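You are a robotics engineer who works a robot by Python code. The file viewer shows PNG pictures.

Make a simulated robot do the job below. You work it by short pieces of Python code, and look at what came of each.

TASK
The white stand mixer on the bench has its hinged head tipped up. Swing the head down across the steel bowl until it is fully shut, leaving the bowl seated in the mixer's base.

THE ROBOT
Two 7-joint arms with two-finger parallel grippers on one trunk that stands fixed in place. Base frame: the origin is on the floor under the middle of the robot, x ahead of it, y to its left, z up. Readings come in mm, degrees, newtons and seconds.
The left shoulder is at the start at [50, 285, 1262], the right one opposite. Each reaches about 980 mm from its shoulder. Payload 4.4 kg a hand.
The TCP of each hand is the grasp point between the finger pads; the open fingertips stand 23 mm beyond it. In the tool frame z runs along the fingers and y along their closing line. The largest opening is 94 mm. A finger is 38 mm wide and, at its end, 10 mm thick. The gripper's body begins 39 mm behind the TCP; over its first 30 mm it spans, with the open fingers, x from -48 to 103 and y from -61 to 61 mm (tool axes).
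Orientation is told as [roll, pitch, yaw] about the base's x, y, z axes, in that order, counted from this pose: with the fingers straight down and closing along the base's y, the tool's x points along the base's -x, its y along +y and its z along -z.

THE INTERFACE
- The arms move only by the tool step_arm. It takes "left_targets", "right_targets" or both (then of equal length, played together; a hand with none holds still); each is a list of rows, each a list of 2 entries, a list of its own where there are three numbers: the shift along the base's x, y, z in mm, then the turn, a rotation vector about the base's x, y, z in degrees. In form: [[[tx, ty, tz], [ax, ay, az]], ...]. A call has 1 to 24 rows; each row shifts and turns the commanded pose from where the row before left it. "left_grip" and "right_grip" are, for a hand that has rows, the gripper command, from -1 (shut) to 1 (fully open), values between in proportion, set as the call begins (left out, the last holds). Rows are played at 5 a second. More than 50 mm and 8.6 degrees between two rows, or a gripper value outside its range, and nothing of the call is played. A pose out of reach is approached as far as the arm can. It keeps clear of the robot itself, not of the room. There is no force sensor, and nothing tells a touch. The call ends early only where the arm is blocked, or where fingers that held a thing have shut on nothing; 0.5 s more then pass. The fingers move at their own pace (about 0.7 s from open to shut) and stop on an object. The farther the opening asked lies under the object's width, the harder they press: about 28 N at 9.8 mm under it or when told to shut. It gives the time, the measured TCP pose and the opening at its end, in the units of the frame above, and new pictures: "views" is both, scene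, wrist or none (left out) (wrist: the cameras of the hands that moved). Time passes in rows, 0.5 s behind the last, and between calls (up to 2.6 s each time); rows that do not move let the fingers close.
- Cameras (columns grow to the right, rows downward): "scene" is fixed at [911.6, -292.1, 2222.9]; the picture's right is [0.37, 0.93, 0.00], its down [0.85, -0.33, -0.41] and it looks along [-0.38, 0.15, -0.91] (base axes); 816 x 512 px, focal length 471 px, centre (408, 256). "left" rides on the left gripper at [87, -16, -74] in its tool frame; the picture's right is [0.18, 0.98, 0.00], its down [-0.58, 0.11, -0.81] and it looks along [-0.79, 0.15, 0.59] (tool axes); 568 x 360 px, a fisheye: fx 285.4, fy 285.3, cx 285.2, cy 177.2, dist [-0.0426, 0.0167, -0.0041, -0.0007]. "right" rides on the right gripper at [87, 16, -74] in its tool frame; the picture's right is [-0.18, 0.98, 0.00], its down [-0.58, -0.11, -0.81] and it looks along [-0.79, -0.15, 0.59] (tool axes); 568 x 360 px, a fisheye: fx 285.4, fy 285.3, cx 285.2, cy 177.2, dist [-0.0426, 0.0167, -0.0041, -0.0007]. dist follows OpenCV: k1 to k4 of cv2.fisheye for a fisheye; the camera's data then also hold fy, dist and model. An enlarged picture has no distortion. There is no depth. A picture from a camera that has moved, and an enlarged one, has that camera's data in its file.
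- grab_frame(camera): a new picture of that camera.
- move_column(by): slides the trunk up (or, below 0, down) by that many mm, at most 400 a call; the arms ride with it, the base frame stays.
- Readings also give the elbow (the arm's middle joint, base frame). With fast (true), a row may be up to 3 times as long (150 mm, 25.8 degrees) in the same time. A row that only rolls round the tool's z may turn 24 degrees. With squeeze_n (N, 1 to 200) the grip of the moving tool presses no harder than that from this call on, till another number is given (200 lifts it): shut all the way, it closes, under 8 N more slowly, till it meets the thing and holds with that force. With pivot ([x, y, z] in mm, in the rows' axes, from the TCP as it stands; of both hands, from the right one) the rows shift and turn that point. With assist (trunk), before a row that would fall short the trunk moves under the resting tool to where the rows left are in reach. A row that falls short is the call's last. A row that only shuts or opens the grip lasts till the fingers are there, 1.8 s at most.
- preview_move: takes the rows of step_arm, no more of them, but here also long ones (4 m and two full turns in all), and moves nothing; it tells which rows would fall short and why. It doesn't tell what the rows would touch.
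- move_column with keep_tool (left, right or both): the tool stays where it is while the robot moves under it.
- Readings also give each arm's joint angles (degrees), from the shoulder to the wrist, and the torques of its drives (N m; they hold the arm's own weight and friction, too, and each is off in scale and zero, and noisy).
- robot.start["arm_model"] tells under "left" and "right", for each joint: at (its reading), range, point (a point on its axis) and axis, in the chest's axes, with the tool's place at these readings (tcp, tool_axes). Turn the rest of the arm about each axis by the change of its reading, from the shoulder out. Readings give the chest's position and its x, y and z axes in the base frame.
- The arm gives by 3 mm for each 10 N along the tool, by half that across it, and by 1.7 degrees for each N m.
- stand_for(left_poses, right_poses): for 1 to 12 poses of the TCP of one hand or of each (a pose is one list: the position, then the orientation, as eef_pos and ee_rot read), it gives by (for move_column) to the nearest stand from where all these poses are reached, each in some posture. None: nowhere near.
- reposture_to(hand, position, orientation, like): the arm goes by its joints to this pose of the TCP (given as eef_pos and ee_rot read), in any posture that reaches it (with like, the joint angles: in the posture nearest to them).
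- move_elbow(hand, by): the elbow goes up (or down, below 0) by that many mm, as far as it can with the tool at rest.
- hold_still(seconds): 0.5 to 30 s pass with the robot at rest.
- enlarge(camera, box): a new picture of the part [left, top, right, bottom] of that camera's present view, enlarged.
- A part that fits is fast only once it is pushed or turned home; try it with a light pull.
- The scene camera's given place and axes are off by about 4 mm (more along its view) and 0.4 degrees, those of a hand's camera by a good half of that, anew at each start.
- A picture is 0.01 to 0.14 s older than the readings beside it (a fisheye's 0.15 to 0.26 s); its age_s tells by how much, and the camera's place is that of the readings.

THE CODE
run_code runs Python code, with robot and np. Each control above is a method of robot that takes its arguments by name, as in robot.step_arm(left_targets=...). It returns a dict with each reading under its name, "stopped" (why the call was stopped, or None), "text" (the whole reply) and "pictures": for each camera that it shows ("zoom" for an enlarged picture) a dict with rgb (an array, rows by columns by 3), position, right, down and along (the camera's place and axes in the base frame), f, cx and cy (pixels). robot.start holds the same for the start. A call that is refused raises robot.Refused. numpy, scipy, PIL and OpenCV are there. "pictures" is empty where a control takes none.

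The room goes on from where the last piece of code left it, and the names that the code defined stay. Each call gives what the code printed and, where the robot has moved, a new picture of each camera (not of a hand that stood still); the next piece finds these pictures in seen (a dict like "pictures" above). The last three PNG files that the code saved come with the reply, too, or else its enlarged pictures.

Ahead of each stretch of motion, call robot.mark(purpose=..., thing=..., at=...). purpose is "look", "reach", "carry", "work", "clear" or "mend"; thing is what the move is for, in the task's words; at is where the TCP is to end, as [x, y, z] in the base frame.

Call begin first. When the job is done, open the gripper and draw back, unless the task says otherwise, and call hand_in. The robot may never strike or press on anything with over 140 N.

Request:
begin()

```text
The code runs in /workdir/runs/start0.
t: 0.0
left_eef_pos: [353.6, 22.8, 1639.9]
left_ee_rot: [-0.1, 0.0, 0.1]
left_gripper_width: 94.1
left_joint angles: [149.2, 13.8, -87.6, 75.6, -33.9, 115.2, -103.2]
left_joint torques: [15.12, 2.33, 6.84, -12.17, -0.12, 0.12, 0.04]
left_elbow: [259.3, 369.5, 1617.8]
right_eef_pos: [416.7, -422.8, 1688.2]
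right_ee_rot: [0.5, 0.1, 0.0]
right_gripper_width: 94.0
right_joint angles: [169.6, -13.1, 132.1, 66.7, 18.7, 115.2, 141.1]
right_joint torques: [11.19, -0.93, -4.41, -6.22, 0.07, 0.06, 0.04]
right_elbow: [137.4, -205.8, 1664.2]
trunk travel left (down, up): [-341.0, 222.0]
chest position: [-0.4, 0.0, 1262.1]
chest axes: [[1.0, 0.0, 0.0], [0.0, 1.0, 0.0], [0.0, 0.0, 1.0]]
at 0 s; pictures: scene, right, left
```

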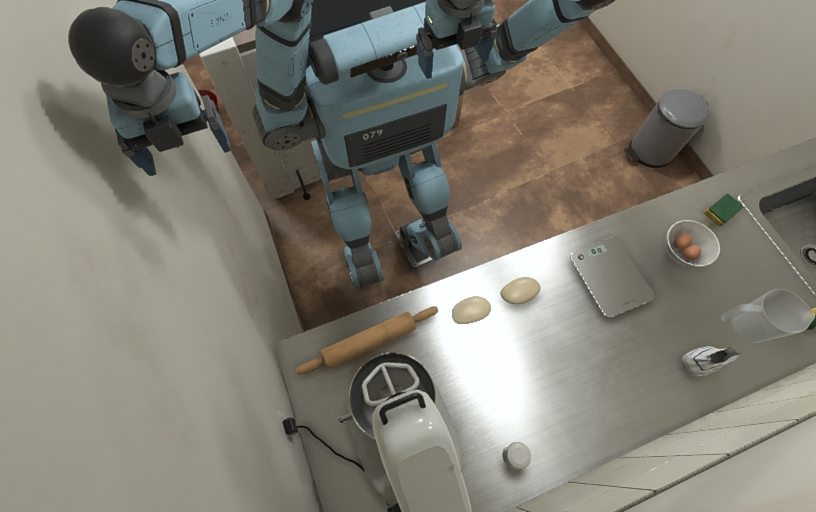

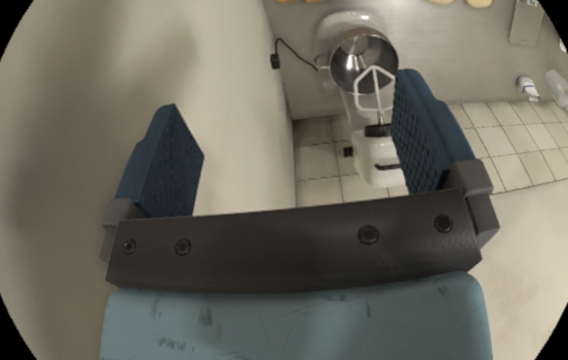

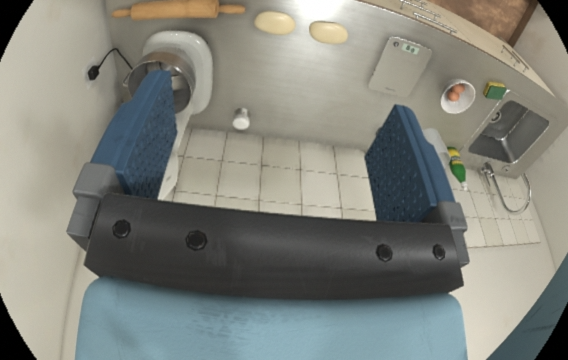

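```python
from PIL import Image
print(robot.start.keys())
print(robot.start["arm_model"])
for k,p in robot.start["pictures"].items():
    print(k,{a:b for a,b in p.items() if a!='rgb'})
z1=robot.enlarge(camera="scene",box=[290,330,530,512])['pictures']['zoom']
z2=robot.enlarge(camera="right",box=[280,0,460,200])['pictures']['zoom']
z3=robot.enlarge(camera="left",box=[90,10,290,220])['pictures']['zoom']
for z in (z1,z2,z3): print(z['rgb'].shape,{a:b for a,b in z.items() if a!='rgb'})
```

```text
dict_keys(['stopped', 'text', 't', 'left_eef_pos', 'left_ee_rot', 'left_gripper_width', 'left_joint angles', 'left_joint torques', 'left_elbow', 'right_eef_pos', 'right_ee_rot', 'right_gripper_width', 'right_joint angles', 'right_joint torques', 'right_elbow', 'trunk travel left (down, up)', 'chest position', 'chest axes', 'pictures', 'arm_model'])
{'left': {'at': [149.18, 13.8, -87.62, 75.56, -33.86, 115.16, -103.22], 'range': [[-66.0, 170.0], [-23.0, 147.0], [-147.0, 147.0], [2.0, 144.0], [-164.0, 164.0], [-115.0, 115.0], [-172.0, 172.0]], 'point': [[50.0, 209.4, 0.0], [50.0, 285.0, 0.0], [112.7, 315.0, 105.1], [260.7, 365.7, 354.8], [296.5, 262.5, 424.4], [353.0, 23.1, 540.5], [353.1, 23.0, 485.5]], 'axis': [[0.0, -1.0, 0.0], [-0.8588, 0.0, 0.5124], [-0.4976, -0.2385, -0.834], [0.8631, -0.0403, -0.5034], [-0.2078, 0.8802, -0.4267], [0.9732, 0.23, 0.0006], [-0.001, 0.0015, 1.0]], 'slides': [False, False, False, False, False, False, False], 'tcp': [353.2, 22.9, 378.5], 'tool_axes': [[-1.0, -0.0015, -0.001], [-0.0015, 1.0, -0.0015], [0.001, -0.0015, -1.0]]}, 'right': {'at': [169.59, -13.05, 132.13, 66.7, 18.73, 115.16, 141.15], 'range': [[-66.0, 170.0], [-23.0, 147.0], [-147.0, 147.0], [2.0, 144.0], [-164.0, 164.0], [-115.0, 115.0], [-172.0, 172.0]], 'point': [[50.0, -209.4, 0.0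], [50.0, -285.0, 0.0], [72.2, -256.6, 120.7], [137.7, -204.6, 403.3], [225.5, -268.3, 474.2], [416.9, -424.4, 588.1], [416.9, -423.8, 533.1]], 'axis': [[0.0, -1.0, 0.0], [0.9835, 0.0, -0.1807], [0.176, 0.2258, 0.9581], [0.702, 0.6535, -0.283], [0.7034, -0.5742, 0.4189], [0.6291, 0.7773, 0.0091], [0.0005, 0.0113, -0.9999]], 'slides': [False, False, False, False, False, False, False], 'tcp': [416.9, -422.6, 426.1], 'tool_axes': [[-1.0, 0.0022, -0.0005], [0.0022, 0.9999, 0.0113], [0.0005, 0.0113, -0.9999]]}}
scene {'position': array([ 911.6, -292.1, 2222.9]), 'right': array([0.366 , 0.9306, 0.    ]), 'down': array([ 0.85  , -0.3343, -0.4071]), 'along': array([-0.3789,  0.149 , -0.9134]), 'f': 470.9, 'cx': 408.0, 'cy': 256.0, 'age_s': 0.101}
right {'position': array([ 330.1, -407.8, 1762. ]), 'right': array([0.1872, 0.9822, 0.0099]), 'down': array([ 0.581 , -0.1188,  0.8053]), 'along': array([ 0.7922, -0.145 , -0.5929]), 'f': 285.4, 'cx': 285.2, 'cy': 177.2, 'fy': 285.3, 'dist': array([-0.0426,  0.0167, -0.0041, -0.0007]), 'model': 'fisheye', 'age_s': 0.175}
left {'position': array([ 265.1,    8.4, 1713.8]), 'right': array([-0.1859,  0.9825, -0.003 ]), 'down': array([0.5798, 0.1122, 0.8071]), 'along': array([ 0.7933,  0.1484, -0.5905]), 'f': 285.4, 'cx': 285.2, 'cy': 177.2, 'fy': 285.3, 'dist': array([-0.0426,  0.0167, -0.0041, -0.0007]), 'model': 'fisheye', 'age_s': 0.2}
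(512, 816, 3) {'position': array([ 911.6, -292.1, 2222.9]), 'right': array([0.366 , 0.9306, 0.    ]), 'down': array([ 0.85  , -0.3343, -0.4071]), 'along': array([-0.3789,  0.149 , -0.9134]), 'f': 1324.9, 'cx': 402.4, 'cy': -208.2, 'age_s': 0.101}
(568, 568, 3) {'position': array([ 330.1, -407.8, 1762. ]), 'right': array([0.1872, 0.9822, 0.0099]), 'down': array([ 0.581 , -0.1188,  0.8053]), 'along': array([ 0.7922, -0.145 , -0.5929]), 'f': 578.2, 'cx': 36.8, 'cy': 513.7, 'age_s': 0.175}
(568, 568, 3) {'position': array([ 265.1,    8.4, 1713.8]), 'right': array([-0.1859,  0.9825, -0.003 ]), 'down': array([0.5798, 0.1122, 0.8071]), 'along': array([ 0.7933,  0.1484, -0.5905]), 'f': 540.8, 'cx': 551.6, 'cy': 467.6, 'age_s': 0.2}
at 0 s; pictures: 002_zoom.png, 003_zoom.png, 004_zoom.png
```

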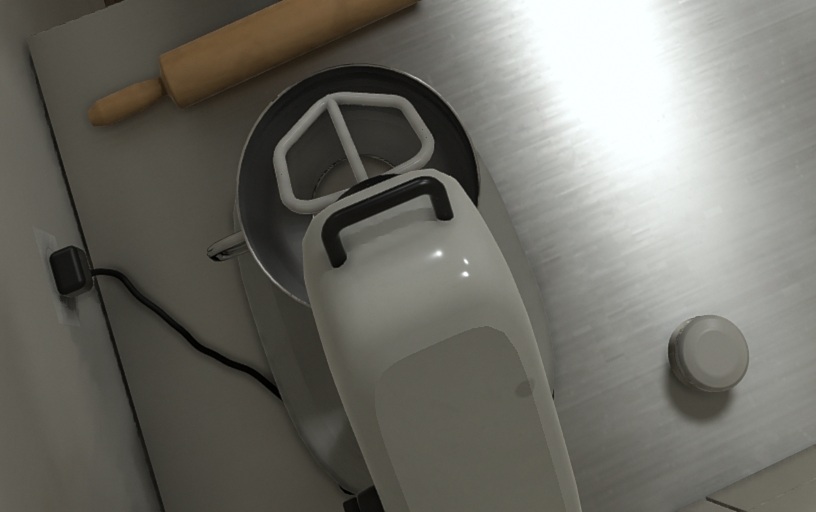

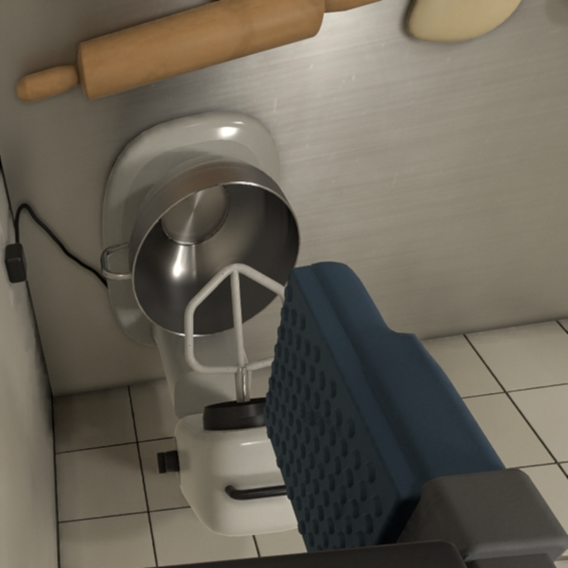

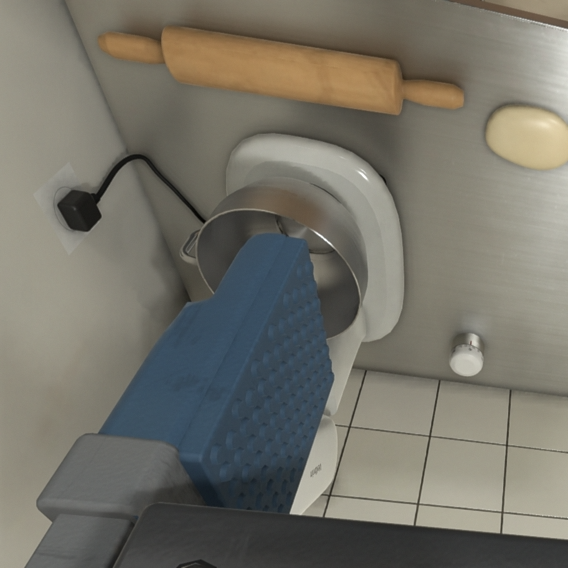

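```python
import cv2
from scipy.spatial.transform import Rotation as R
def ray(p,u,v):
    if p.get('model')=='fisheye':
        K=np.array([[p['f'],0,p['cx']],[0,p['fy'],p['cy']],[0,0,1.]])
        xy=cv2.fisheye.undistortPoints(np.array([[[u,v]]],float),K,np.array(p['dist'],float))[0,0]
    else:
        xy=np.array([(u-p['cx'])/p['f'],(v-p['cy'])/p['f']])
    d=np.array(p['right'])*xy[0]+np.array(p['down'])*xy[1]+np.array(p['along'])
    return np.array(p['position'],float),d/np.linalg.norm(d)
def tri(*obs):
    A=np.zeros((3,3));b=np.zeros(3);rs=[]
    for p,u,v in obs:
        o,d=ray(p,u,v);M=np.eye(3)-np.outer(d,d);A+=M;b+=M@o;rs.append((o,M))
    X=np.linalg.solve(A,b)
    return X.round(1),[round(float(np.linalg.norm(M@(X-o))),1) for o,M in rs]
def proj(p,X):
    X=np.atleast_2d(X)-np.array(p['position'])
    c=np.stack([X@p['right'],X@p['down'],X@p['along']],1)
    if p.get('model')=='fisheye':
        r=np.hypot(c[:,0],c[:,1]);th=np.arctan2(r,c[:,2]);k=p['dist']
        td=th*(1+k[0]*th**2+k[1]*th**4+k[2]*th**6+k[3]*th**8)
        return np.stack([p['cx']+p['f']*td*c[:,0]/r,p['cy']+p['fy']*td*c[:,1]/r],1)
    return np.stack([p['cx']+p['f']*c[:,0]/c[:,2],p['cy']+p['f']*c[:,1]/c[:,2]],1)
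def onplane(p,u,v,ax,val):
    o,d=ray(p,u,v);return (o+d*(val-o[ax])/d[ax]).round(1)
z4=robot.enlarge(camera="scene",box=[335,345,475,450])['pictures']['zoom']
z5=robot.enlarge(camera="right",box=[325,95,425,195])['pictures']['zoom']
z6=robot.enlarge(camera="scene",box=[345,420,490,512])['pictures']['zoom']
```

```text
at 0 s; pictures: 005_zoom.png, 006_zoom.png, 007_zoom.png
```

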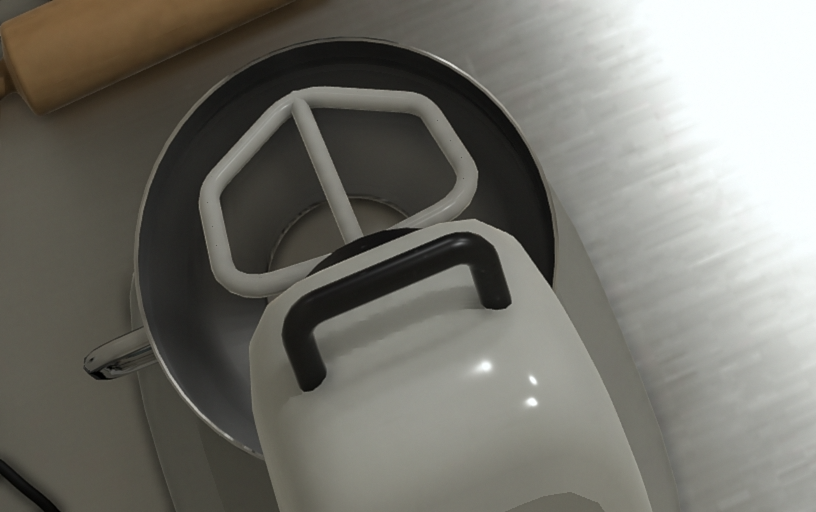

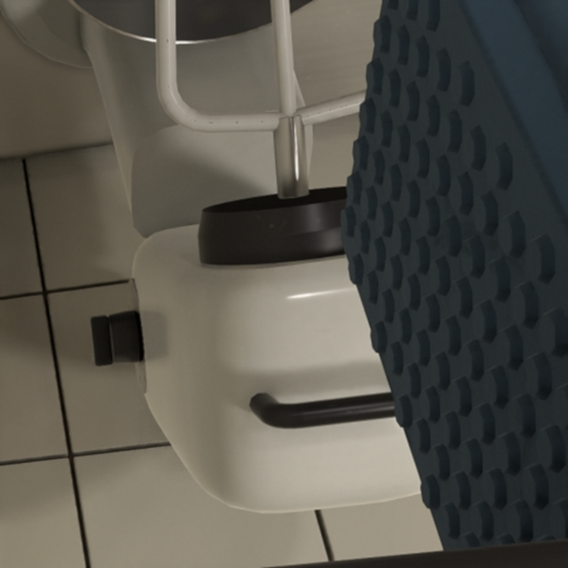

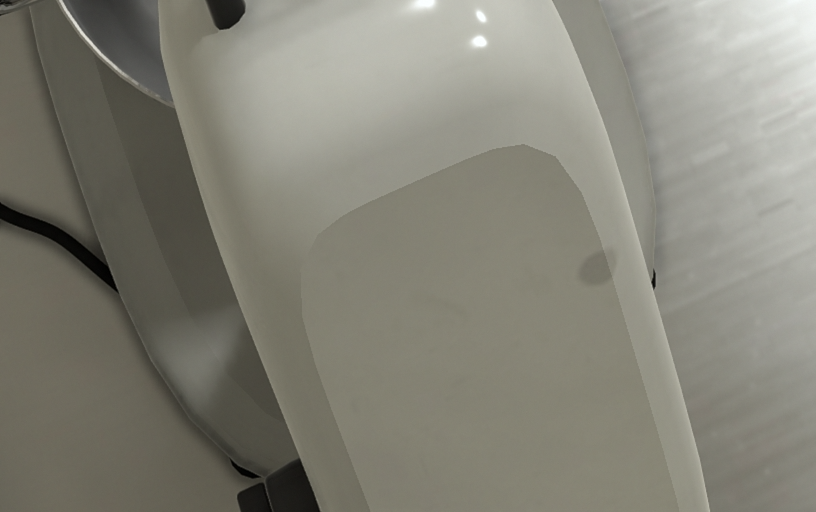

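```python
print('leg base',tri((z4,312,380),(z5,260,404)))
print('corner',tri((z4,299,320),(z5,280,416)))
print('beater tip',tri((z4,297,99),(z2,236,268)))
print('beater side',tri((z4,210,195),(z2,189,307)))
print('beater shoulder',tri((z4,232,282),(z5,180,115)))
print('knob',tri((z6,251,490),(z5,100,350)))
print('pin end',tri((z1,92,115),(z2,18,88),(z3,100,42)))
print('plug',tri((z1,70,270),(z2,15,262),(z3,78,210)))
print('bowl handle',tri((z1,210,252),(z2,104,272),(z3,183,255)))
S=robot.start['pictures']
print('dough',tri((S['scene'],471,310),(S['left'],274,21)))
print('shaker',tri((z1,712,352),(z3,466,362)))
for c in [(299,320),(470,245),(312,380),(497,298)]:
    print(c,[onplane(z4,*c,2,z) for z in (1400,1420,1440)])
```

```text
leg base (array([ 835.1, -299.1, 1383.8]), [4.5, 4.5])
corner (array([ 817.2, -296.3, 1404.8]), [4.4, 4.4])
beater tip (array([ 703.8, -265.1, 1193.2]), [6.3, 6.3])
beater side (array([ 731.9, -314.9, 1207. ]), [5.8, 5.8])
beater shoulder (array([ 775.8, -316. , 1254.1]), [6.5, 6.5])
knob (array([ 965.2, -348.8, 1231.5]), [1.9, 1.9])
pin end (array([ 581.8, -477.9,  930.1]), [6.6, 7.3, 1.6])
plug (array([ 730. , -512.5, 1051.9]), [6.1, 6.7, 1.8])
bowl handle (array([ 761.1, -398.5, 1063.6]), [6.0, 5.0, 1.3])
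dough (array([593. ,  32.8, 904.7]), [2.0, 2.0])
shaker (array([990.1, -24.5, 948.3]), [3.4, 3.4])
(299, 320) [array([ 817.7, -300.6, 1400. ]), array([ 820. , -300.4, 1420. ]), array([ 822.2, -300.2, 1440. ])]
(470, 245) [array([ 816.1, -236.9, 1400. ]), array([ 818.4, -238.2, 1420. ]), array([ 820.7, -239.6, 1440. ])]
(312, 380) [array([ 837.5, -303.2, 1400. ]), array([ 839.3, -303. , 1420. ]), array([ 841.1, -302.7, 1440. ])]
(497, 298) [array([ 835.8, -234.8, 1400. ]), array([ 837.6, -236.2, 1420. ]), array([ 839.5, -237.6, 1440. ])]
at 0 s; pictures: none, as the robot has not moved
```

```python
z7=robot.enlarge(camera="left",box=[135,100,235,205])['pictures']['zoom']
z8=robot.enlarge(camera="right",box=[315,15,410,110])['pictures']['zoom']
z9=robot.enlarge(camera="left",box=[115,20,220,125])['pictures']['zoom']
```

```text
at 0 s; pictures: 008_zoom.png, 009_zoom.png, 010_zoom.png
```

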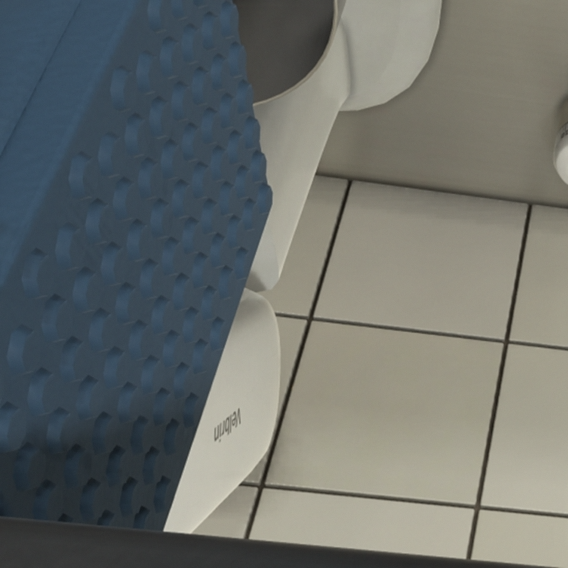

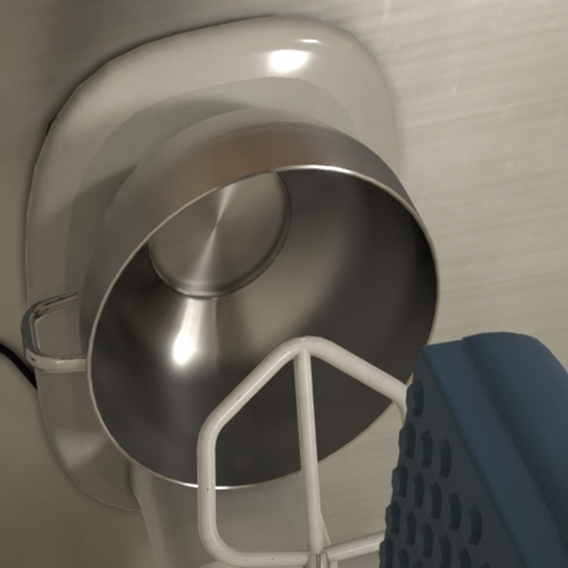

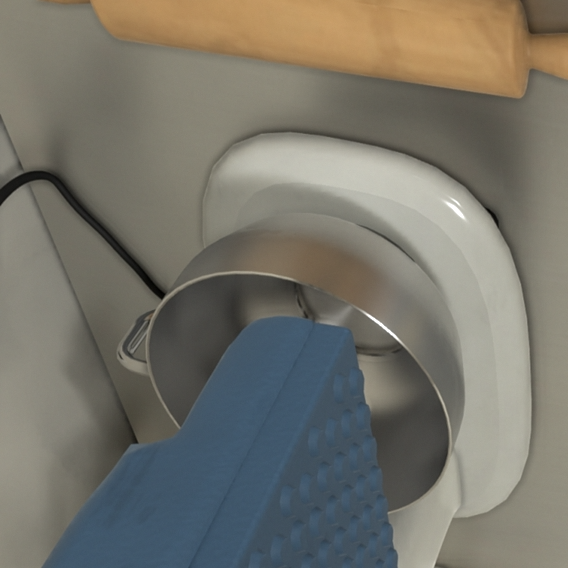

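```python
from scipy.optimize import least_squares
rim=[(z4,[(340,38),(200,100),(137,250),(180,395),(255,453),(480,85),(553,230)]),
     (z8,[(310,167),(200,198),(110,290),(89,370),(130,456),(230,487),(350,444),(438,290),(400,200)]),
     (z9,[(240,272),(160,305),(148,365),(175,425),(350,305),(430,385),(451,450),(420,498)])]
def res(q,data):
    r=[]
    for p,pts in data:
        for u,v in pts:
            o,d=ray(p,u,v);X=o+d*(q[2]-o[2])/d[2]
            r.append(np.hypot(X[0]-q[0],X[1]-q[1])-q[3])
    return r
for data in (rim,rim[1:],rim[:2],rim[::2]):
    s=least_squares(res,[770,-270,1080,105],args=(data,));print(s.x.round(1),np.abs(s.fun).max().round(1))
bot=[(z8,[(152,265),(175,290),(210,297),(260,272),(288,220),(280,178)]),(z9,[(300,300),(375,355),(400,349)]),(z4,[(268,262),(290,222),(325,201),(370,196),(408,215)])]
s=least_squares(res,[770,-270,950,45],args=(bot,));print('bottom',s.x.round(1),np.abs(s.fun).max().round(1))
for y in (-230,-220,-210): print('col top L',onplane(z7,272,290,1,y), onplane(z7,250,272,1,y))
for y in (-310,-320,-330): print('col top R',onplane(z5,136,232,1,y),onplane(z5,136,160,1,y))
for z in (1130,1150,1170): print('col top front',onplane(z5,220,122,2,z),onplane(z5,190,226,2,z),onplane(z5,132,200,2,z),onplane(z5,312,150,2,z),onplane(z7,277,283,2,z))
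```

```text
[ 760.2 -265.4 1095.3  100.1] 7.2
[ 755.1 -261.7 1101.9   98.9] 2.9
[ 759.3 -266.4 1099.6   99.2] 6.6
[ 761.6 -269.2 1088.9  100.9] 4.4
bottom [ 759.6 -265.1  955.5   46.1] 6.6
col top L [1016.5 -230.  1096. ] [ 963.6 -230.  1126.7]
col top L [ 985.  -220.  1121.9] [ 934.3 -220.  1151.3]
col top L [ 953.5 -210.  1147.9] [ 905.  -210.  1175.9]
col top R [ 977.8 -310.  1126.2] [ 917.6 -310.  1124.7]
col top R [ 911.6 -320.  1191.2] [ 857.6 -320.  1189.9]
col top R [ 845.3 -330.  1256.2] [ 797.5 -330.  1255. ]
col top front [ 892.9 -262.2 1130. ] [ 975.3 -276.7 1130. ] [ 945.4 -313.1 1130. ] [ 925.6 -206.6 1130. ] [ 967.4 -212.7 1130. ]
col top front [ 875.1 -266.8 1150. ] [ 954.9 -280.8 1150. ] [ 925.9 -316.1 1150. ] [ 906.8 -212.9 1150. ] [ 943.3 -205.2 1150. ]
col top front [ 857.3 -271.5 1170. ] [ 934.5 -285.  1170. ] [ 906.4 -319.1 1170. ] [ 887.9 -219.3 1170. ] [ 919.3 -197.6 1170. ]
at 0 s; pictures: none, as the robot has not moved
```

```python
print('bench corner',tri((z1,29,38),(S['left'],102,0)) )
for uv in [(29,40),(100,300),(160,505)]: print([onplane(z1,*uv,2,z) for z in (885,900)])
print(onplane(S['scene'],303,330,2,0),onplane(S['scene'],265,212,2,0))
print('back corner',tri((z2,54,396),(z3,190,303)))
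def Rtool(a,s):
    a=np.radians(a);z=np.array([np.cos(a),0,-np.sin(a)]);x=np.array([0,s,0.]);y=np.cross(z,x)
    return np.stack([x,y,z],1)
R0=np.diag([-1.,1,-1])
def rpy2R(r): return R.from_euler('xyz',r,degrees=True).as_matrix()@R0
def R2rpy(M): return R.from_matrix(M@R0.T).as_euler('xyz',degrees=True)
st=robot.start
p0=np.array(st['right_eef_pos']);Rc=rpy2R(st['right_ee_rot'])
def rows_from(poses,p,M):
    rows=[]
    for q,N in poses:
        rows.append([(np.array(q)-p).round(2).tolist(),R.from_matrix(N@M.T).as_rotvec(degrees=True).round(3).tolist()]);p=np.array(q);M=N
    return rows
def line(p,M,q,N,n):
    rv=R.from_matrix(N@M.T).as_rotvec()
    return [(p+(np.array(q)-p)*t,R.from_rotvec(rv*t).as_matrix()@M) for t in np.arange(1,n+1)/n]
H=np.array([965,-267,1145.]);B=np.array([817,-267,1405.])
def arc(p,M,H,angs,ax=np.array([0,-1.,0])):
    return [(H+R.from_rotvec(ax*np.radians(a)).apply(p-H),R.from_rotvec(ax*np.radians(a)).as_matrix()@M) for a in angs]
for s in (1,-1):
    M=Rtool(50,s);g=B-8*M[:,2];pre=B-80*M[:,2]
    poses=line(p0,Rc,pre,M,14)+[(g,M)]+arc(g,M,H,np.linspace(0,50,8)[1:])
    r=robot.preview_move(right_targets=rows_from(poses,p0,Rc))
    print(s,R2rpy(M),r)
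```

```text
bench corner (array([ 508.7, -503.4,  963.8]), [14.6, 14.6])
[array([ 475.2, -529.9,  885. ]), array([ 480.1, -527.2,  900. ])]
[array([ 741. , -531.8,  885. ]), array([ 742.9, -529.1,  900. ])]
[array([ 925.4, -529.8,  885. ]), array([ 925.3, -527.1,  900. ])]
[ 168.  -544.6    0. ] [-534.5 -552.     0. ]
back corner (array([ 991.6, -500.7,  961. ]), [43.1, 43.1])
1 [ 40.   0. -90.] {'stopped': None, 'text': "right hand would fall short: row 4, 5, 6, 7, 8, 9, 10, 11, 12, 13, 14, 15, 16, 17, 18, 19, 20, 21, 22 (row 4: the arm would meet the robot's body; short by 9.0 mm and 2.0 degrees; another posture of the arm reaches the last pose; with assist the robot looks for a place from which the rows are in reach)", 'right hand would fall short': "row 4, 5, 6, 7, 8, 9, 10, 11, 12, 13, 14, 15, 16, 17, 18, 19, 20, 21, 22 (row 4: the arm would meet the robot's body; short by 9.0 mm and 2.0 degrees; another posture of the arm reaches the last pose; with assist the robot looks for a place from which the rows are in reach)", 'pictures': {}}
-1 [-40.   0.  90.] {'stopped': None, 'text': "right hand would fall short: row 3, 4, 5, 6, 7, 8, 9, 10, 11, 12, 13, 14, 15, 16, 17, 18, 19, 20, 21, 22 (row 3: the arm would meet the robot's body; short by 32.0 mm and 7.0 degrees; another posture of the arm reaches the last pose; with assist the robot looks for a place from which the rows are in reach)", 'right hand would fall short': "row 3, 4, 5, 6, 7, 8, 9, 10, 11, 12, 13, 14, 15, 16, 17, 18, 19, 20, 21, 22 (row 3: the arm would meet the robot's body; short by 32.0 mm and 7.0 degrees; another posture of the arm reaches the last pose; with assist the robot looks for a place from which the rows are in reach)", 'pictures': {}}
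at 0 s; pictures: scene
```

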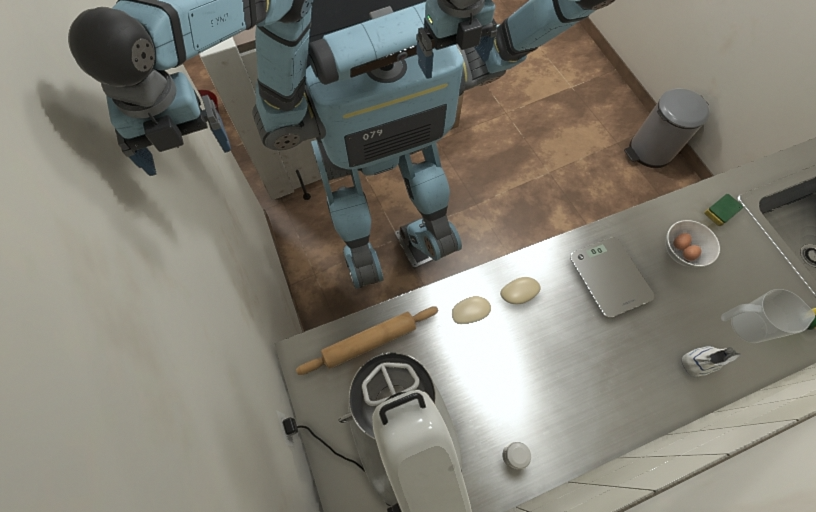

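```python
am=robot.start['arm_model']['right']
at=np.array(am['at']);pts=np.array(am['point']);axs=np.array(am['axis']);rng=np.array(am['range'])
chest=np.array(robot.start['chest position'])
def fk(q,chest=chest):
    Rm=np.eye(3);t=np.zeros(3);P=[]
    for i in range(7):
        P.append(Rm@pts[i]+t+chest)
        Ri=R.from_rotvec(axs[i]/np.linalg.norm(axs[i])*np.radians(q[i]-at[i])).as_matrix()
        t=t+Rm@(pts[i]-Ri@pts[i]);Rm=Rm@Ri
    return Rm@np.array(am['tcp'])+t+chest,Rm@np.array(am['tool_axes']).T,np.array(P)
print(fk(at))
def ik(p,M,q0,ey=None,w=0.02,chest=chest):
    def f(q):
        a,b,P=fk(q,chest)
        r=[a-p,R.from_matrix(b@M.T).as_rotvec(degrees=True)*5,w*(q-q0)]
        if ey is not None:r.append([0.2*(P[3][1]-ey)])
        return np.concatenate(r)
    s=least_squares(f,np.clip(q0,rng[:,0]+.1,rng[:,1]-.1),bounds=(rng[:,0],rng[:,1]))
    return s.x,np.linalg.norm(s.fun[:6])
rs=np.random.RandomState(0)
for s in (1,-1):
    M=Rtool(50,s);g=B-8*M[:,2];pre=B-80*M[:,2]
    for name,(p,N) in [('pre',(pre,M)),('grasp',(g,M)),('end',arc(g,M,H,[50])[0])]:
        sols=[]
        for k in range(25):
            q0=at if k==0 else rs.uniform(rng[:,0],rng[:,1])
            q,e=ik(p,N,q0,ey=-330,w=0.001)
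            if e<1 and not any(np.abs(q-x).max()<10 for x in sols): sols.append(q)
        for q in sols: print(s,name,q.round(0),fk(q)[2][3].round(0))
```

```text
(array([ 416.5, -422.6, 1688.2]), array([[-1.000e+00,  2.200e-03,  5.000e-04],
       [ 2.200e-03,  9.999e-01,  1.130e-02],
       [-5.000e-04,  1.130e-02, -9.999e-01]]), array([[  49.6, -209.4, 1262.1],
       [  49.6, -285. , 1262.1],
       [  71.8, -256.6, 1382.8],
       [ 137.3, -204.6, 1665.4],
       [ 225.1, -268.3, 1736.3],
       [ 416.5, -424.4, 1850.2],
       [ 416.5, -423.8, 1795.2]]))
1 pre [  85.    7.  -13.   70.   15. -113.  100.] [ 467. -330. 1246.]
1 pre [  85.    7.  -14.   70. -164.  113.  -79.] [ 467. -334. 1247.]
1 grasp [  82.    7.  -14.   65.   15. -105.  100.] [ 466. -330. 1222.]
1 grasp [  82.    7.  -15.   65. -164.  105.  -79.] [ 465. -334. 1224.]
1 end [ 26.   6.  -7. 118.  -4. -54. 101.] [ 248. -330.  894.]
1 end [ -51.  147.   29.  118.   -4.  -69. -131.] [ 337. -506. 1475.]
-1 pre [  85.    7.  -14.   70. -164.  113.  101.] [ 467. -334. 1247.]
-1 pre [  85.    7.  -13.   70.   15. -113.  -80.] [ 467. -330. 1246.]
-1 grasp [  82.    7.  -14.   65.   15. -105.  -80.] [ 466. -330. 1222.]
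-1 grasp [  82.    7.  -15.   65. -164.  105.  101.] [ 465. -334. 1224.]
-1 end [ 26.   6.  -7. 118.  -4. -54. -79.] [ 248. -330.  894.]
-1 end [-51. 147.  29. 118.  -4. -69.  49.] [ 337. -506. 1475.]
at 0 s; pictures: none, as the robot has not moved
```

```python
def swivel(q,chest=chest):
    P=fk(q,chest)[2];s,e,w=P[1],P[3],P[5];n=(w-s)/np.linalg.norm(w-s)
    up=np.array([0,0,1.]);up=up-n*(n@up);up/=np.linalg.norm(up);lf=np.cross(up,n)
    return np.degrees(np.arctan2((e-s)@lf,(e-s)@up))
print(swivel(at))
def iks(p,M,q0,sw,chest=chest,bound=False):
    def f(q):
        a,b,P=fk(q,chest)
        return np.concatenate([a-p,R.from_matrix(b@M.T).as_rotvec(degrees=True)*5,[(swivel(q,chest)-sw+180)%360-180],1e-3*(q-q0)])
    s=least_squares(f,q0);return s.x,np.linalg.norm(s.fun[:7])
for s in (1,-1):
  for sw in (20,30,40):
    M=Rtool(50,s);g=B-8*M[:,2];pre=B-80*M[:,2]
    poses=line(p0,Rc,pre,M,5)+[(g,M)]+arc(g,M,H,[17,34,50])
    q=at.copy();print('s',s,'sw',sw)
    for p,N in poses:
        q,e=iks(p,N,q,sw);print('  ',p.round(0),q.round(0),fk(q)[2][3].round(0),round(e,1))
```

```text
30.644139228134637
s 1 sw 20
   [ 486. -392. 1644.] [171.  -9. 147.  70.  21. 103. 171.] [ 132. -231. 1671.] 0.0
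   [ 556. -360. 1599.] [168.  -9. 151.  73.  28.  89. 192.] [ 155. -228. 1665.] 0.0
   [ 626. -329. 1555.] [164. -10. 156.  75.  32.  74. 211.] [ 183. -222. 1656.] 0.0
   [ 696. -298. 1511.] [158. -11. 161.  74.  32.  58. 231.] [ 220. -214. 1640.] 0.0
   [ 766. -267. 1466.] [151. -12. 165.  70.  27.  45. 256.] [ 267. -204. 1613.] 0.0
   [ 812. -267. 1411.] [143. -11. 164.  65.  28.  42. 256.] [ 314. -208. 1580.] 0.0
   [ 741. -267. 1355.] [153. -15. 168.  95.  87.  14. 197.] [ 254. -180. 1614.] 0.0
   [ 689. -267. 1280.] [151. -17. 170. 113. 170.  36. 117.] [ 264. -164. 1603.] 0.0
   [ 663. -267. 1199.] [138. -18. 171. 118. 185.  68. 108.] [ 333. -157. 1545.] 0.0
s 1 sw 30
   [ 486. -392. 1644.] [167. -13. 138.  70.  28. 105. 165.] [ 154. -202. 1661.] 0.0
   [ 556. -360. 1599.] [165. -14. 143.  73.  36.  92. 186.] [ 175. -195. 1653.] 0.0
   [ 626. -329. 1555.] [161. -15. 148.  75.  41.  77. 206.] [ 199. -187. 1643.] 0.0
   [ 696. -298. 1511.] [156. -16. 152.  74.  43.  62. 225.] [ 232. -178. 1626.] 0.0
   [ 766. -267. 1466.] [149. -17. 156.  70.  40.  48. 249.] [ 273. -169. 1599.] 0.0
   [ 812. -267. 1411.] [141. -16. 155.  65.  41.  45. 249.] [ 319. -176. 1566.] 0.0
   [ 741. -267. 1355.] [151. -22. 160.  95.  93.  21. 197.] [ 259. -134. 1594.] 0.0
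   [ 689. -267. 1280.] [149. -25. 163. 113. 164.  38. 131.] [ 266. -112. 1579.] 0.0
   [ 663. -267. 1199.] [136. -26. 164. 118. 186.  67. 117.] [ 327. -103. 1520.] 0.0
s 1 sw 40
   [ 486. -392. 1644.] [163. -17. 128.  70.  35. 108. 160.] [ 179. -177. 1647.] 0.0
   [ 556. -360. 1599.] [160. -18. 133.  73.  43.  96. 182.] [ 197. -167. 1638.] 0.0
   [ 626. -329. 1555.] [157. -20. 138.  75.  49.  82. 201.] [ 219. -156. 1625.] 0.0
   [ 696. -298. 1511.] [153. -21. 143.  74.  53.  67. 221.] [ 246. -146. 1607.] 0.0
   [ 766. -267. 1466.] [146. -22. 147.  70.  51.  52. 244.] [ 283. -137. 1580.] 0.0
   [ 812. -267. 1411.] [138. -21. 146.  65.  53.  49. 244.] [ 326. -147. 1547.] 0.0
   [ 741. -267. 1355.] [147. -29. 152.  95.  98.  29. 199.] [ 266.  -93. 1567.] 0.0
   [ 689. -267. 1280.] [145. -33. 156. 113. 160.  41. 144.] [ 268.  -65. 1546.] 0.0
   [ 663. -267. 1199.] [133. -34. 157. 118. 188.  66. 127.] [ 320.  -55. 1487.] 0.0
s -1 sw 20
   [ 486. -392. 1644.] [172. -10. 151.  71.  11.  98. 138.] [ 122. -223. 1672.] 0.0
   [ 556. -360. 1599.] [170. -10. 157.  74.  11.  83. 126.] [ 143. -216. 1666.] 0.0
   [ 626. -329. 1555.] [165. -11. 161.  75.  13.  68. 113.] [ 174. -210. 1657.] 0.0
   [ 696. -298. 1511.] [159. -12. 164.  74.  18.  55.  96.] [ 216. -205. 1640.] 0.0
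   [ 766. -267. 1466.] [151. -12. 165.  70.  27.  45.  76.] [ 267. -204. 1613.] 0.0
   [ 812. -267. 1411.] [143. -11. 164.  65.  28.  42.  76.] [ 314. -208. 1580.] 0.0
   [ 741. -267. 1355.] [153. -15. 168.  95.  87.  14.  17.] [ 254. -180. 1614.] 0.0
   [ 689. -267. 1280.] [151. -17. 170. 113. 170.  36. -63.] [ 264. -164. 1603.] 0.0
   [ 663. -267. 1199.] [138. -18. 171. 118. 185.  68. -72.] [ 333. -157. 1545.] 0.0
s -1 sw 30
   [ 486. -392. 1644.] [169. -14. 142.  71.  18. 100. 132.] [ 142. -192. 1662.] 0.0
   [ 556. -360. 1599.] [167. -16. 148.  74.  20.  85. 120.] [ 159. -181. 1655.] 0.0
   [ 626. -329. 1555.] [163. -17. 153.  75.  23.  70. 107.] [ 187. -174. 1644.] 0.0
   [ 696. -298. 1511.] [157. -17. 155.  74.  30.  58.  90.] [ 225. -169. 1626.] 0.0
   [ 766. -267. 1466.] [149. -17. 156.  70.  40.  48.  69.] [ 273. -169. 1599.] 0.0
   [ 812. -267. 1411.] [141. -16. 155.  65.  41.  45.  69.] [ 319. -176. 1566.] 0.0
   [ 741. -267. 1355.] [151. -22. 160.  95.  93.  21.  17.] [ 259. -134. 1594.] 0.0
   [ 689. -267. 1280.] [149. -25. 163. 113. 164.  38. -49.] [ 265. -112. 1579.] 0.0
   [ 663. -267. 1199.] [136. -26. 164. 118. 187.  67. -63.] [ 327. -103. 1520.] 0.0
s -1 sw 40
   [ 486. -392. 1644.] [165. -19. 132.  71.  25. 102. 126.] [ 166. -165. 1648.] 0.0
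   [ 556. -360. 1599.] [163. -20. 139.  74.  28.  87. 115.] [ 180. -151. 1639.] 0.0
   [ 626. -329. 1555.] [159. -22. 144.  75.  33.  73. 101.] [ 204. -141. 1626.] 0.0
   [ 696. -298. 1511.] [154. -22. 146.  74.  41.  61.  84.] [ 238. -136. 1607.] 0.0
   [ 766. -267. 1466.] [146. -22. 147.  70.  51.  52.  64.] [ 283. -137. 1580.] 0.0
   [ 812. -267. 1411.] [138. -21. 146.  65.  53.  49.  64.] [ 326. -146. 1547.] 0.0
   [ 741. -267. 1355.] [147. -29. 152.  95.  98.  29.  19.] [ 266.  -93. 1567.] 0.0
   [ 689. -267. 1280.] [145. -33. 156. 113. 160.  41. -36.] [ 268.  -65. 1546.] 0.0
   [ 663. -267. 1199.] [133. -34. 157. 118. 188.  66. -53.] [ 320.  -55. 1487.] 0.0
at 0 s; pictures: none, as the robot has not moved
```

```python
zr=robot.enlarge(camera="scene",box=[60,0,520,290])['pictures']['zoom']
def pv(poses,p=None,M=None):
    r=robot.preview_move(right_targets=rows_from(poses,p0 if p is None else p,Rc if M is None else M));return r['text']
def Rpitch(a,roll=0):
    a=np.radians(a);z=np.array([np.cos(a),0,-np.sin(a)]);y=np.array([0,1.,0]);x=np.cross(y,z)
    return np.stack([x,y,z],1)@R.from_rotvec([0,0,np.radians(roll)]).as_matrix()
print(Rpitch(50,90).round(2))
for tgt,a,roll in [((750,-420,1690),60,0),((750,-400,1650),45,0),((800,-350,1700),30,0),((800,-300,1700),30,0),((800,-267,1700),30,0),((800,-267,1700),30,90),((800,-267,1700),30,-90),((700,-420,1550),50,0),((600,-420,1688),90,0),((417,-300,1688),90,0),((417,-420,1500),90,0)]:
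    print(tgt,a,roll,pv(line(p0,Rc,np.array(tgt,float),Rpitch(a,roll),20)))
```

```text
[[-0.    0.77  0.64]
 [ 1.    0.    0.  ]
 [-0.    0.64 -0.77]]
(750, -420, 1690) 60 0 right hand would fall short: row 17, 18, 19, 20 (row 17: the arm is stretched; short by 15.0 mm and 1.0 degrees; the last pose is in reach with the trunk moved by 150.0 mm; with assist the robot looks for a place from which the rows are in reach)
(750, -400, 1650) 45 0 every row is in reach
(800, -350, 1700) 30 0 every row is in reach
(800, -300, 1700) 30 0 every row is in reach
(800, -267, 1700) 30 0 every row is in reach
(800, -267, 1700) 30 90 right hand would fall short: row 6, 7, 8, 9, 10, 11, 12, 13, 14, 15, 16, 17, 18, 19, 20 (row 6: the arm would meet the robot's body; short by 7.0 mm and 2.0 degrees; another posture of the arm reaches the last pose; with assist the robot looks for a place from which the rows are in reach)
(800, -267, 1700) 30 -90 right hand would fall short: row 11, 12, 13, 14, 15, 16, 17, 18, 19, 20 (row 11: the arm would meet the robot's body; short by 12.0 mm and 3.0 degrees; another posture of the arm reaches the last pose; with assist the robot looks for a place from which the rows are in reach)
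(700, -420, 1550) 50 0 every row is in reach
(600, -420, 1688) 90 0 right hand would fall short: row 11, 13, 15, 17, 19 (row 11: joint 3, 6 at its end (1 is at the shoulder); short by 10.0 mm and 0.0 degrees; the last pose is in reach with the trunk moved by 100.0 mm; with assist the robot looks for a place from which the rows are in reach)
(417, -300, 1688) 90 0 right hand would fall short: row 2, 3, 4, 5, 6, 7, 8, 9, 10, 11, 12, 13, 14, 15, 16, 17, 18, 19, 20 (row 2: the arm would meet the robot's body; short by 5.0 mm and 0.0 degrees; the last pose is in reach with the trunk moved by 50.0 mm; with assist the robot looks for a place from which the rows are in reach)
(417, -420, 1500) 90 0 right hand would fall short: row 2, 3, 4, 5, 6, 7, 8, 9, 10, 11, 12, 13, 14, 15, 16, 17, 18, 19, 20 (row 2: the arm would meet the robot's body; short by 8.0 mm and 0.0 degrees; another posture of the arm reaches the last pose; with assist the robot looks for a place from which the rows are in reach)
at 0 s; pictures: scene, 014_zoom.png
```

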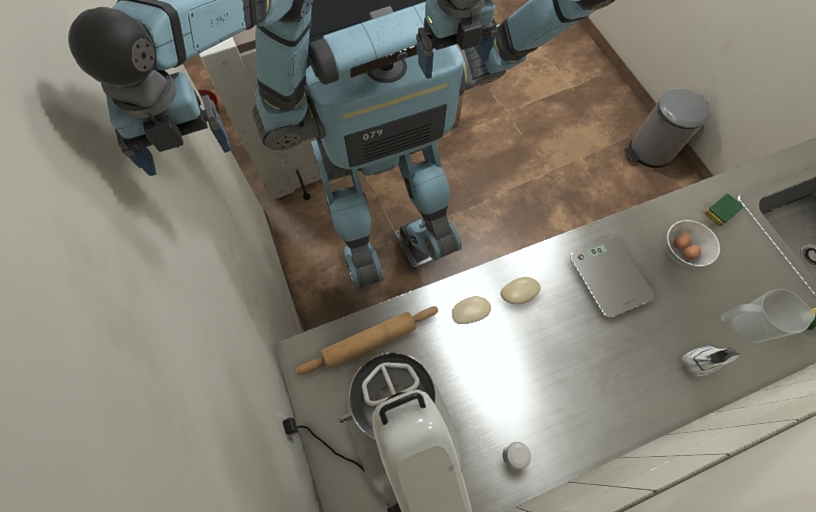

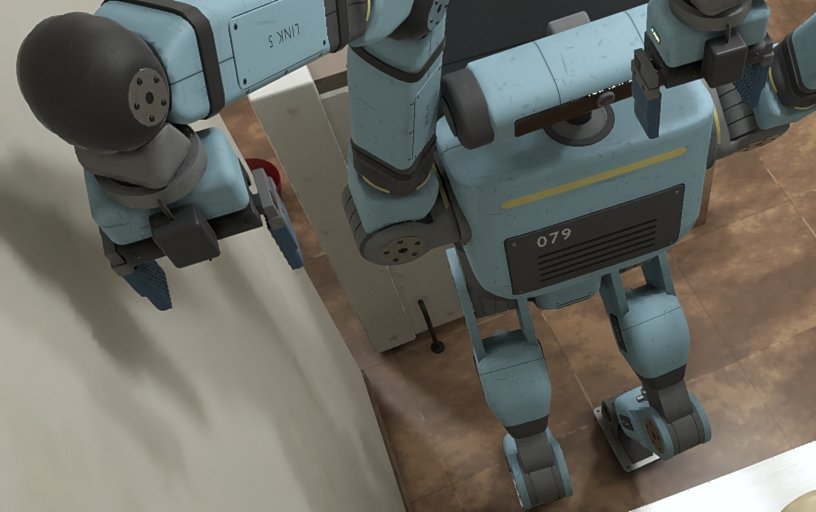

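```python
def chain(keys,p,M):
    out=[]
    for q,N,n in keys:
        out+=line(p,M,np.array(q,float),N,n);p=np.array(q,float);M=N
    return out
import re
def short(t): return re.sub(r'; with assist.*','',t).replace('right hand would fall short: ','')
for via,a,rl in [((750,-400,1620),45,0),((850,-380,1620),20,0),((900,-330,1650),20,0.5),((920,-300,1650),20,1),((800,-400,1560),0,0)]:
  for roll in (90,-90):
    for ga in (50,25):
        M=Rpitch(ga,roll);g=B-8*M[:,2];pre=B-80*M[:,2]
        poses=chain([(via,Rpitch(a,roll*rl),6),(pre,M,6),(g,M,2)],p0,Rc)
        for t in np.linspace(0,1,7)[1:]:
            b=arc(B,M,H,[50*t])[0][0];N=Rpitch(ga*(1-t),roll);poses.append((b-8*N[:,2],N))
        print(via,a,roll,ga,short(pv(poses)))
```

```text
(750, -400, 1620) 45 90 50 row 8, 9, 10, 11, 12, 13, 14, 15, 16, 17, 18, 19, 20 (row 8: the arm would meet the robot's body; short by 11.0 mm and 5.0 degrees; another posture of the arm reaches the last pose
(750, -400, 1620) 45 90 25 row 9, 10, 11, 12, 13, 14, 15, 16, 17, 18, 19, 20 (row 9: the arm would meet the robot's body; short by 37.0 mm and 15.0 degrees; another posture of the arm reaches the last pose
(750, -400, 1620) 45 -90 50 row 11, 12, 13, 14, 15, 16, 17, 18, 19, 20 (row 11: the arm would meet the robot's body; short by 32.0 mm and 15.0 degrees; another posture of the arm reaches the last pose
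(750, -400, 1620) 45 -90 25 row 8, 9, 10, 11, 12, 13, 14, 15, 16, 17, 18, 19, 20 (row 8: the arm would meet the robot's body; short by 5.0 mm and 2.0 degrees; another posture of the arm reaches the last pose
(850, -380, 1620) 20 90 50 row 8, 9, 10, 11, 12, 13, 14, 15, 16, 17, 18, 19, 20 (row 8: the arm would meet the robot's body; short by 16.0 mm and 7.0 degrees; another posture of the arm reaches the last pose
(850, -380, 1620) 20 90 25 row 9, 10, 11, 12, 13, 14, 15, 16, 17, 18, 19, 20 (row 9: the arm would meet the robot's body; short by 19.0 mm and 8.0 degrees; another posture of the arm reaches the last pose
(850, -380, 1620) 20 -90 50 row 11, 12, 13, 14, 15, 16, 17, 18, 19, 20 (row 11: the arm would meet the robot's body; short by 8.0 mm and 3.0 degrees; another posture of the arm reaches the last pose
(850, -380, 1620) 20 -90 25 row 9, 10, 11, 12, 13, 14, 15, 16, 17, 18, 19, 20 (row 9: the arm would meet the robot's body; short by 9.0 mm and 4.0 degrees; another posture of the arm reaches the last pose
(900, -330, 1650) 20 90 50 row 4, 5, 6, 7, 8, 9, 10, 11, 12, 13, 14, 15, 16, 17, 18, 19, 20 (row 4: joint 7 at its end (1 is at the shoulder); short by 49.0 mm and 8.0 degrees; another posture of the arm reaches the last pose
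(900, -330, 1650) 20 90 25 row 4, 5, 6, 7, 8, 9, 10, 11, 12, 13, 14, 15, 16, 17, 18, 19, 20 (row 4: joint 7 at its end (1 is at the shoulder); short by 49.0 mm and 8.0 degrees; another posture of the arm reaches the last pose
(900, -330, 1650) 20 -90 50 row 6, 18, 19, 20 (row 6: joint 4 at its end (1 is at the shoulder); short by 14.0 mm and 2.0 degrees; another posture of the arm reaches the last pose
(900, -330, 1650) 20 -90 25 row 6, 16, 17, 18, 19, 20 (row 6: joint 4 at its end (1 is at the shoulder); short by 14.0 mm and 2.0 degrees; another posture of the arm reaches the last pose
(920, -300, 1650) 20 90 50 row 3, 4, 5, 6, 7, 8, 9, 10, 11, 12, 13, 14, 15, 16, 17, 18, 19, 20 (row 3: joint 6, 7 at its end (1 is at the shoulder); short by 86.0 mm and 18.0 degrees; another posture of the arm reaches the last pose
(920, -300, 1650) 20 90 25 row 3, 4, 5, 6, 7, 8, 9, 10, 11, 12, 13, 14, 15, 16, 17, 18, 19, 20 (row 3: joint 6, 7 at its end (1 is at the shoulder); short by 86.0 mm and 18.0 degrees; another posture of the arm reaches the last pose
(920, -300, 1650) 20 -90 50 row 6, 18, 19, 20 (row 6: joint 4 at its end (1 is at the shoulder); short by 45.0 mm and 9.0 degrees; another posture of the arm reaches the last pose
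(920, -300, 1650) 20 -90 25 row 6, 10, 11, 12, 13, 14, 15, 16, 17, 18, 19, 20 (row 6: joint 4 at its end (1 is at the shoulder); short by 45.0 mm and 9.0 degrees; another posture of the arm reaches the last pose
(800, -400, 1560) 0 90 50 row 8, 9, 10, 11, 12, 13, 14, 15, 16, 17, 18, 19, 20 (row 8: the arm would meet the robot's body; short by 23.0 mm and 13.0 degrees; another posture of the arm reaches the last pose
(800, -400, 1560) 0 90 25 row 8, 9, 10, 11, 12, 13, 14, 15, 16, 17, 18, 19, 20 (row 8: the arm would meet the robot's body; short by 28.0 mm and 14.0 degrees; another posture of the arm reaches the last pose
(800, -400, 1560) 0 -90 50 row 11, 12, 13, 14, 15, 16, 17, 18, 19, 20 (row 11: the arm would meet the robot's body; short by 29.0 mm and 18.0 degrees; another posture of the arm reaches the last pose
(800, -400, 1560) 0 -90 25 row 8, 9, 10, 11, 12, 13, 14, 15, 16, 17, 18, 19, 20 (row 8: the arm would meet the robot's body; short by 15.0 mm and 8.0 degrees; another posture of the arm reaches the last pose
at 0 s; pictures: scene
```

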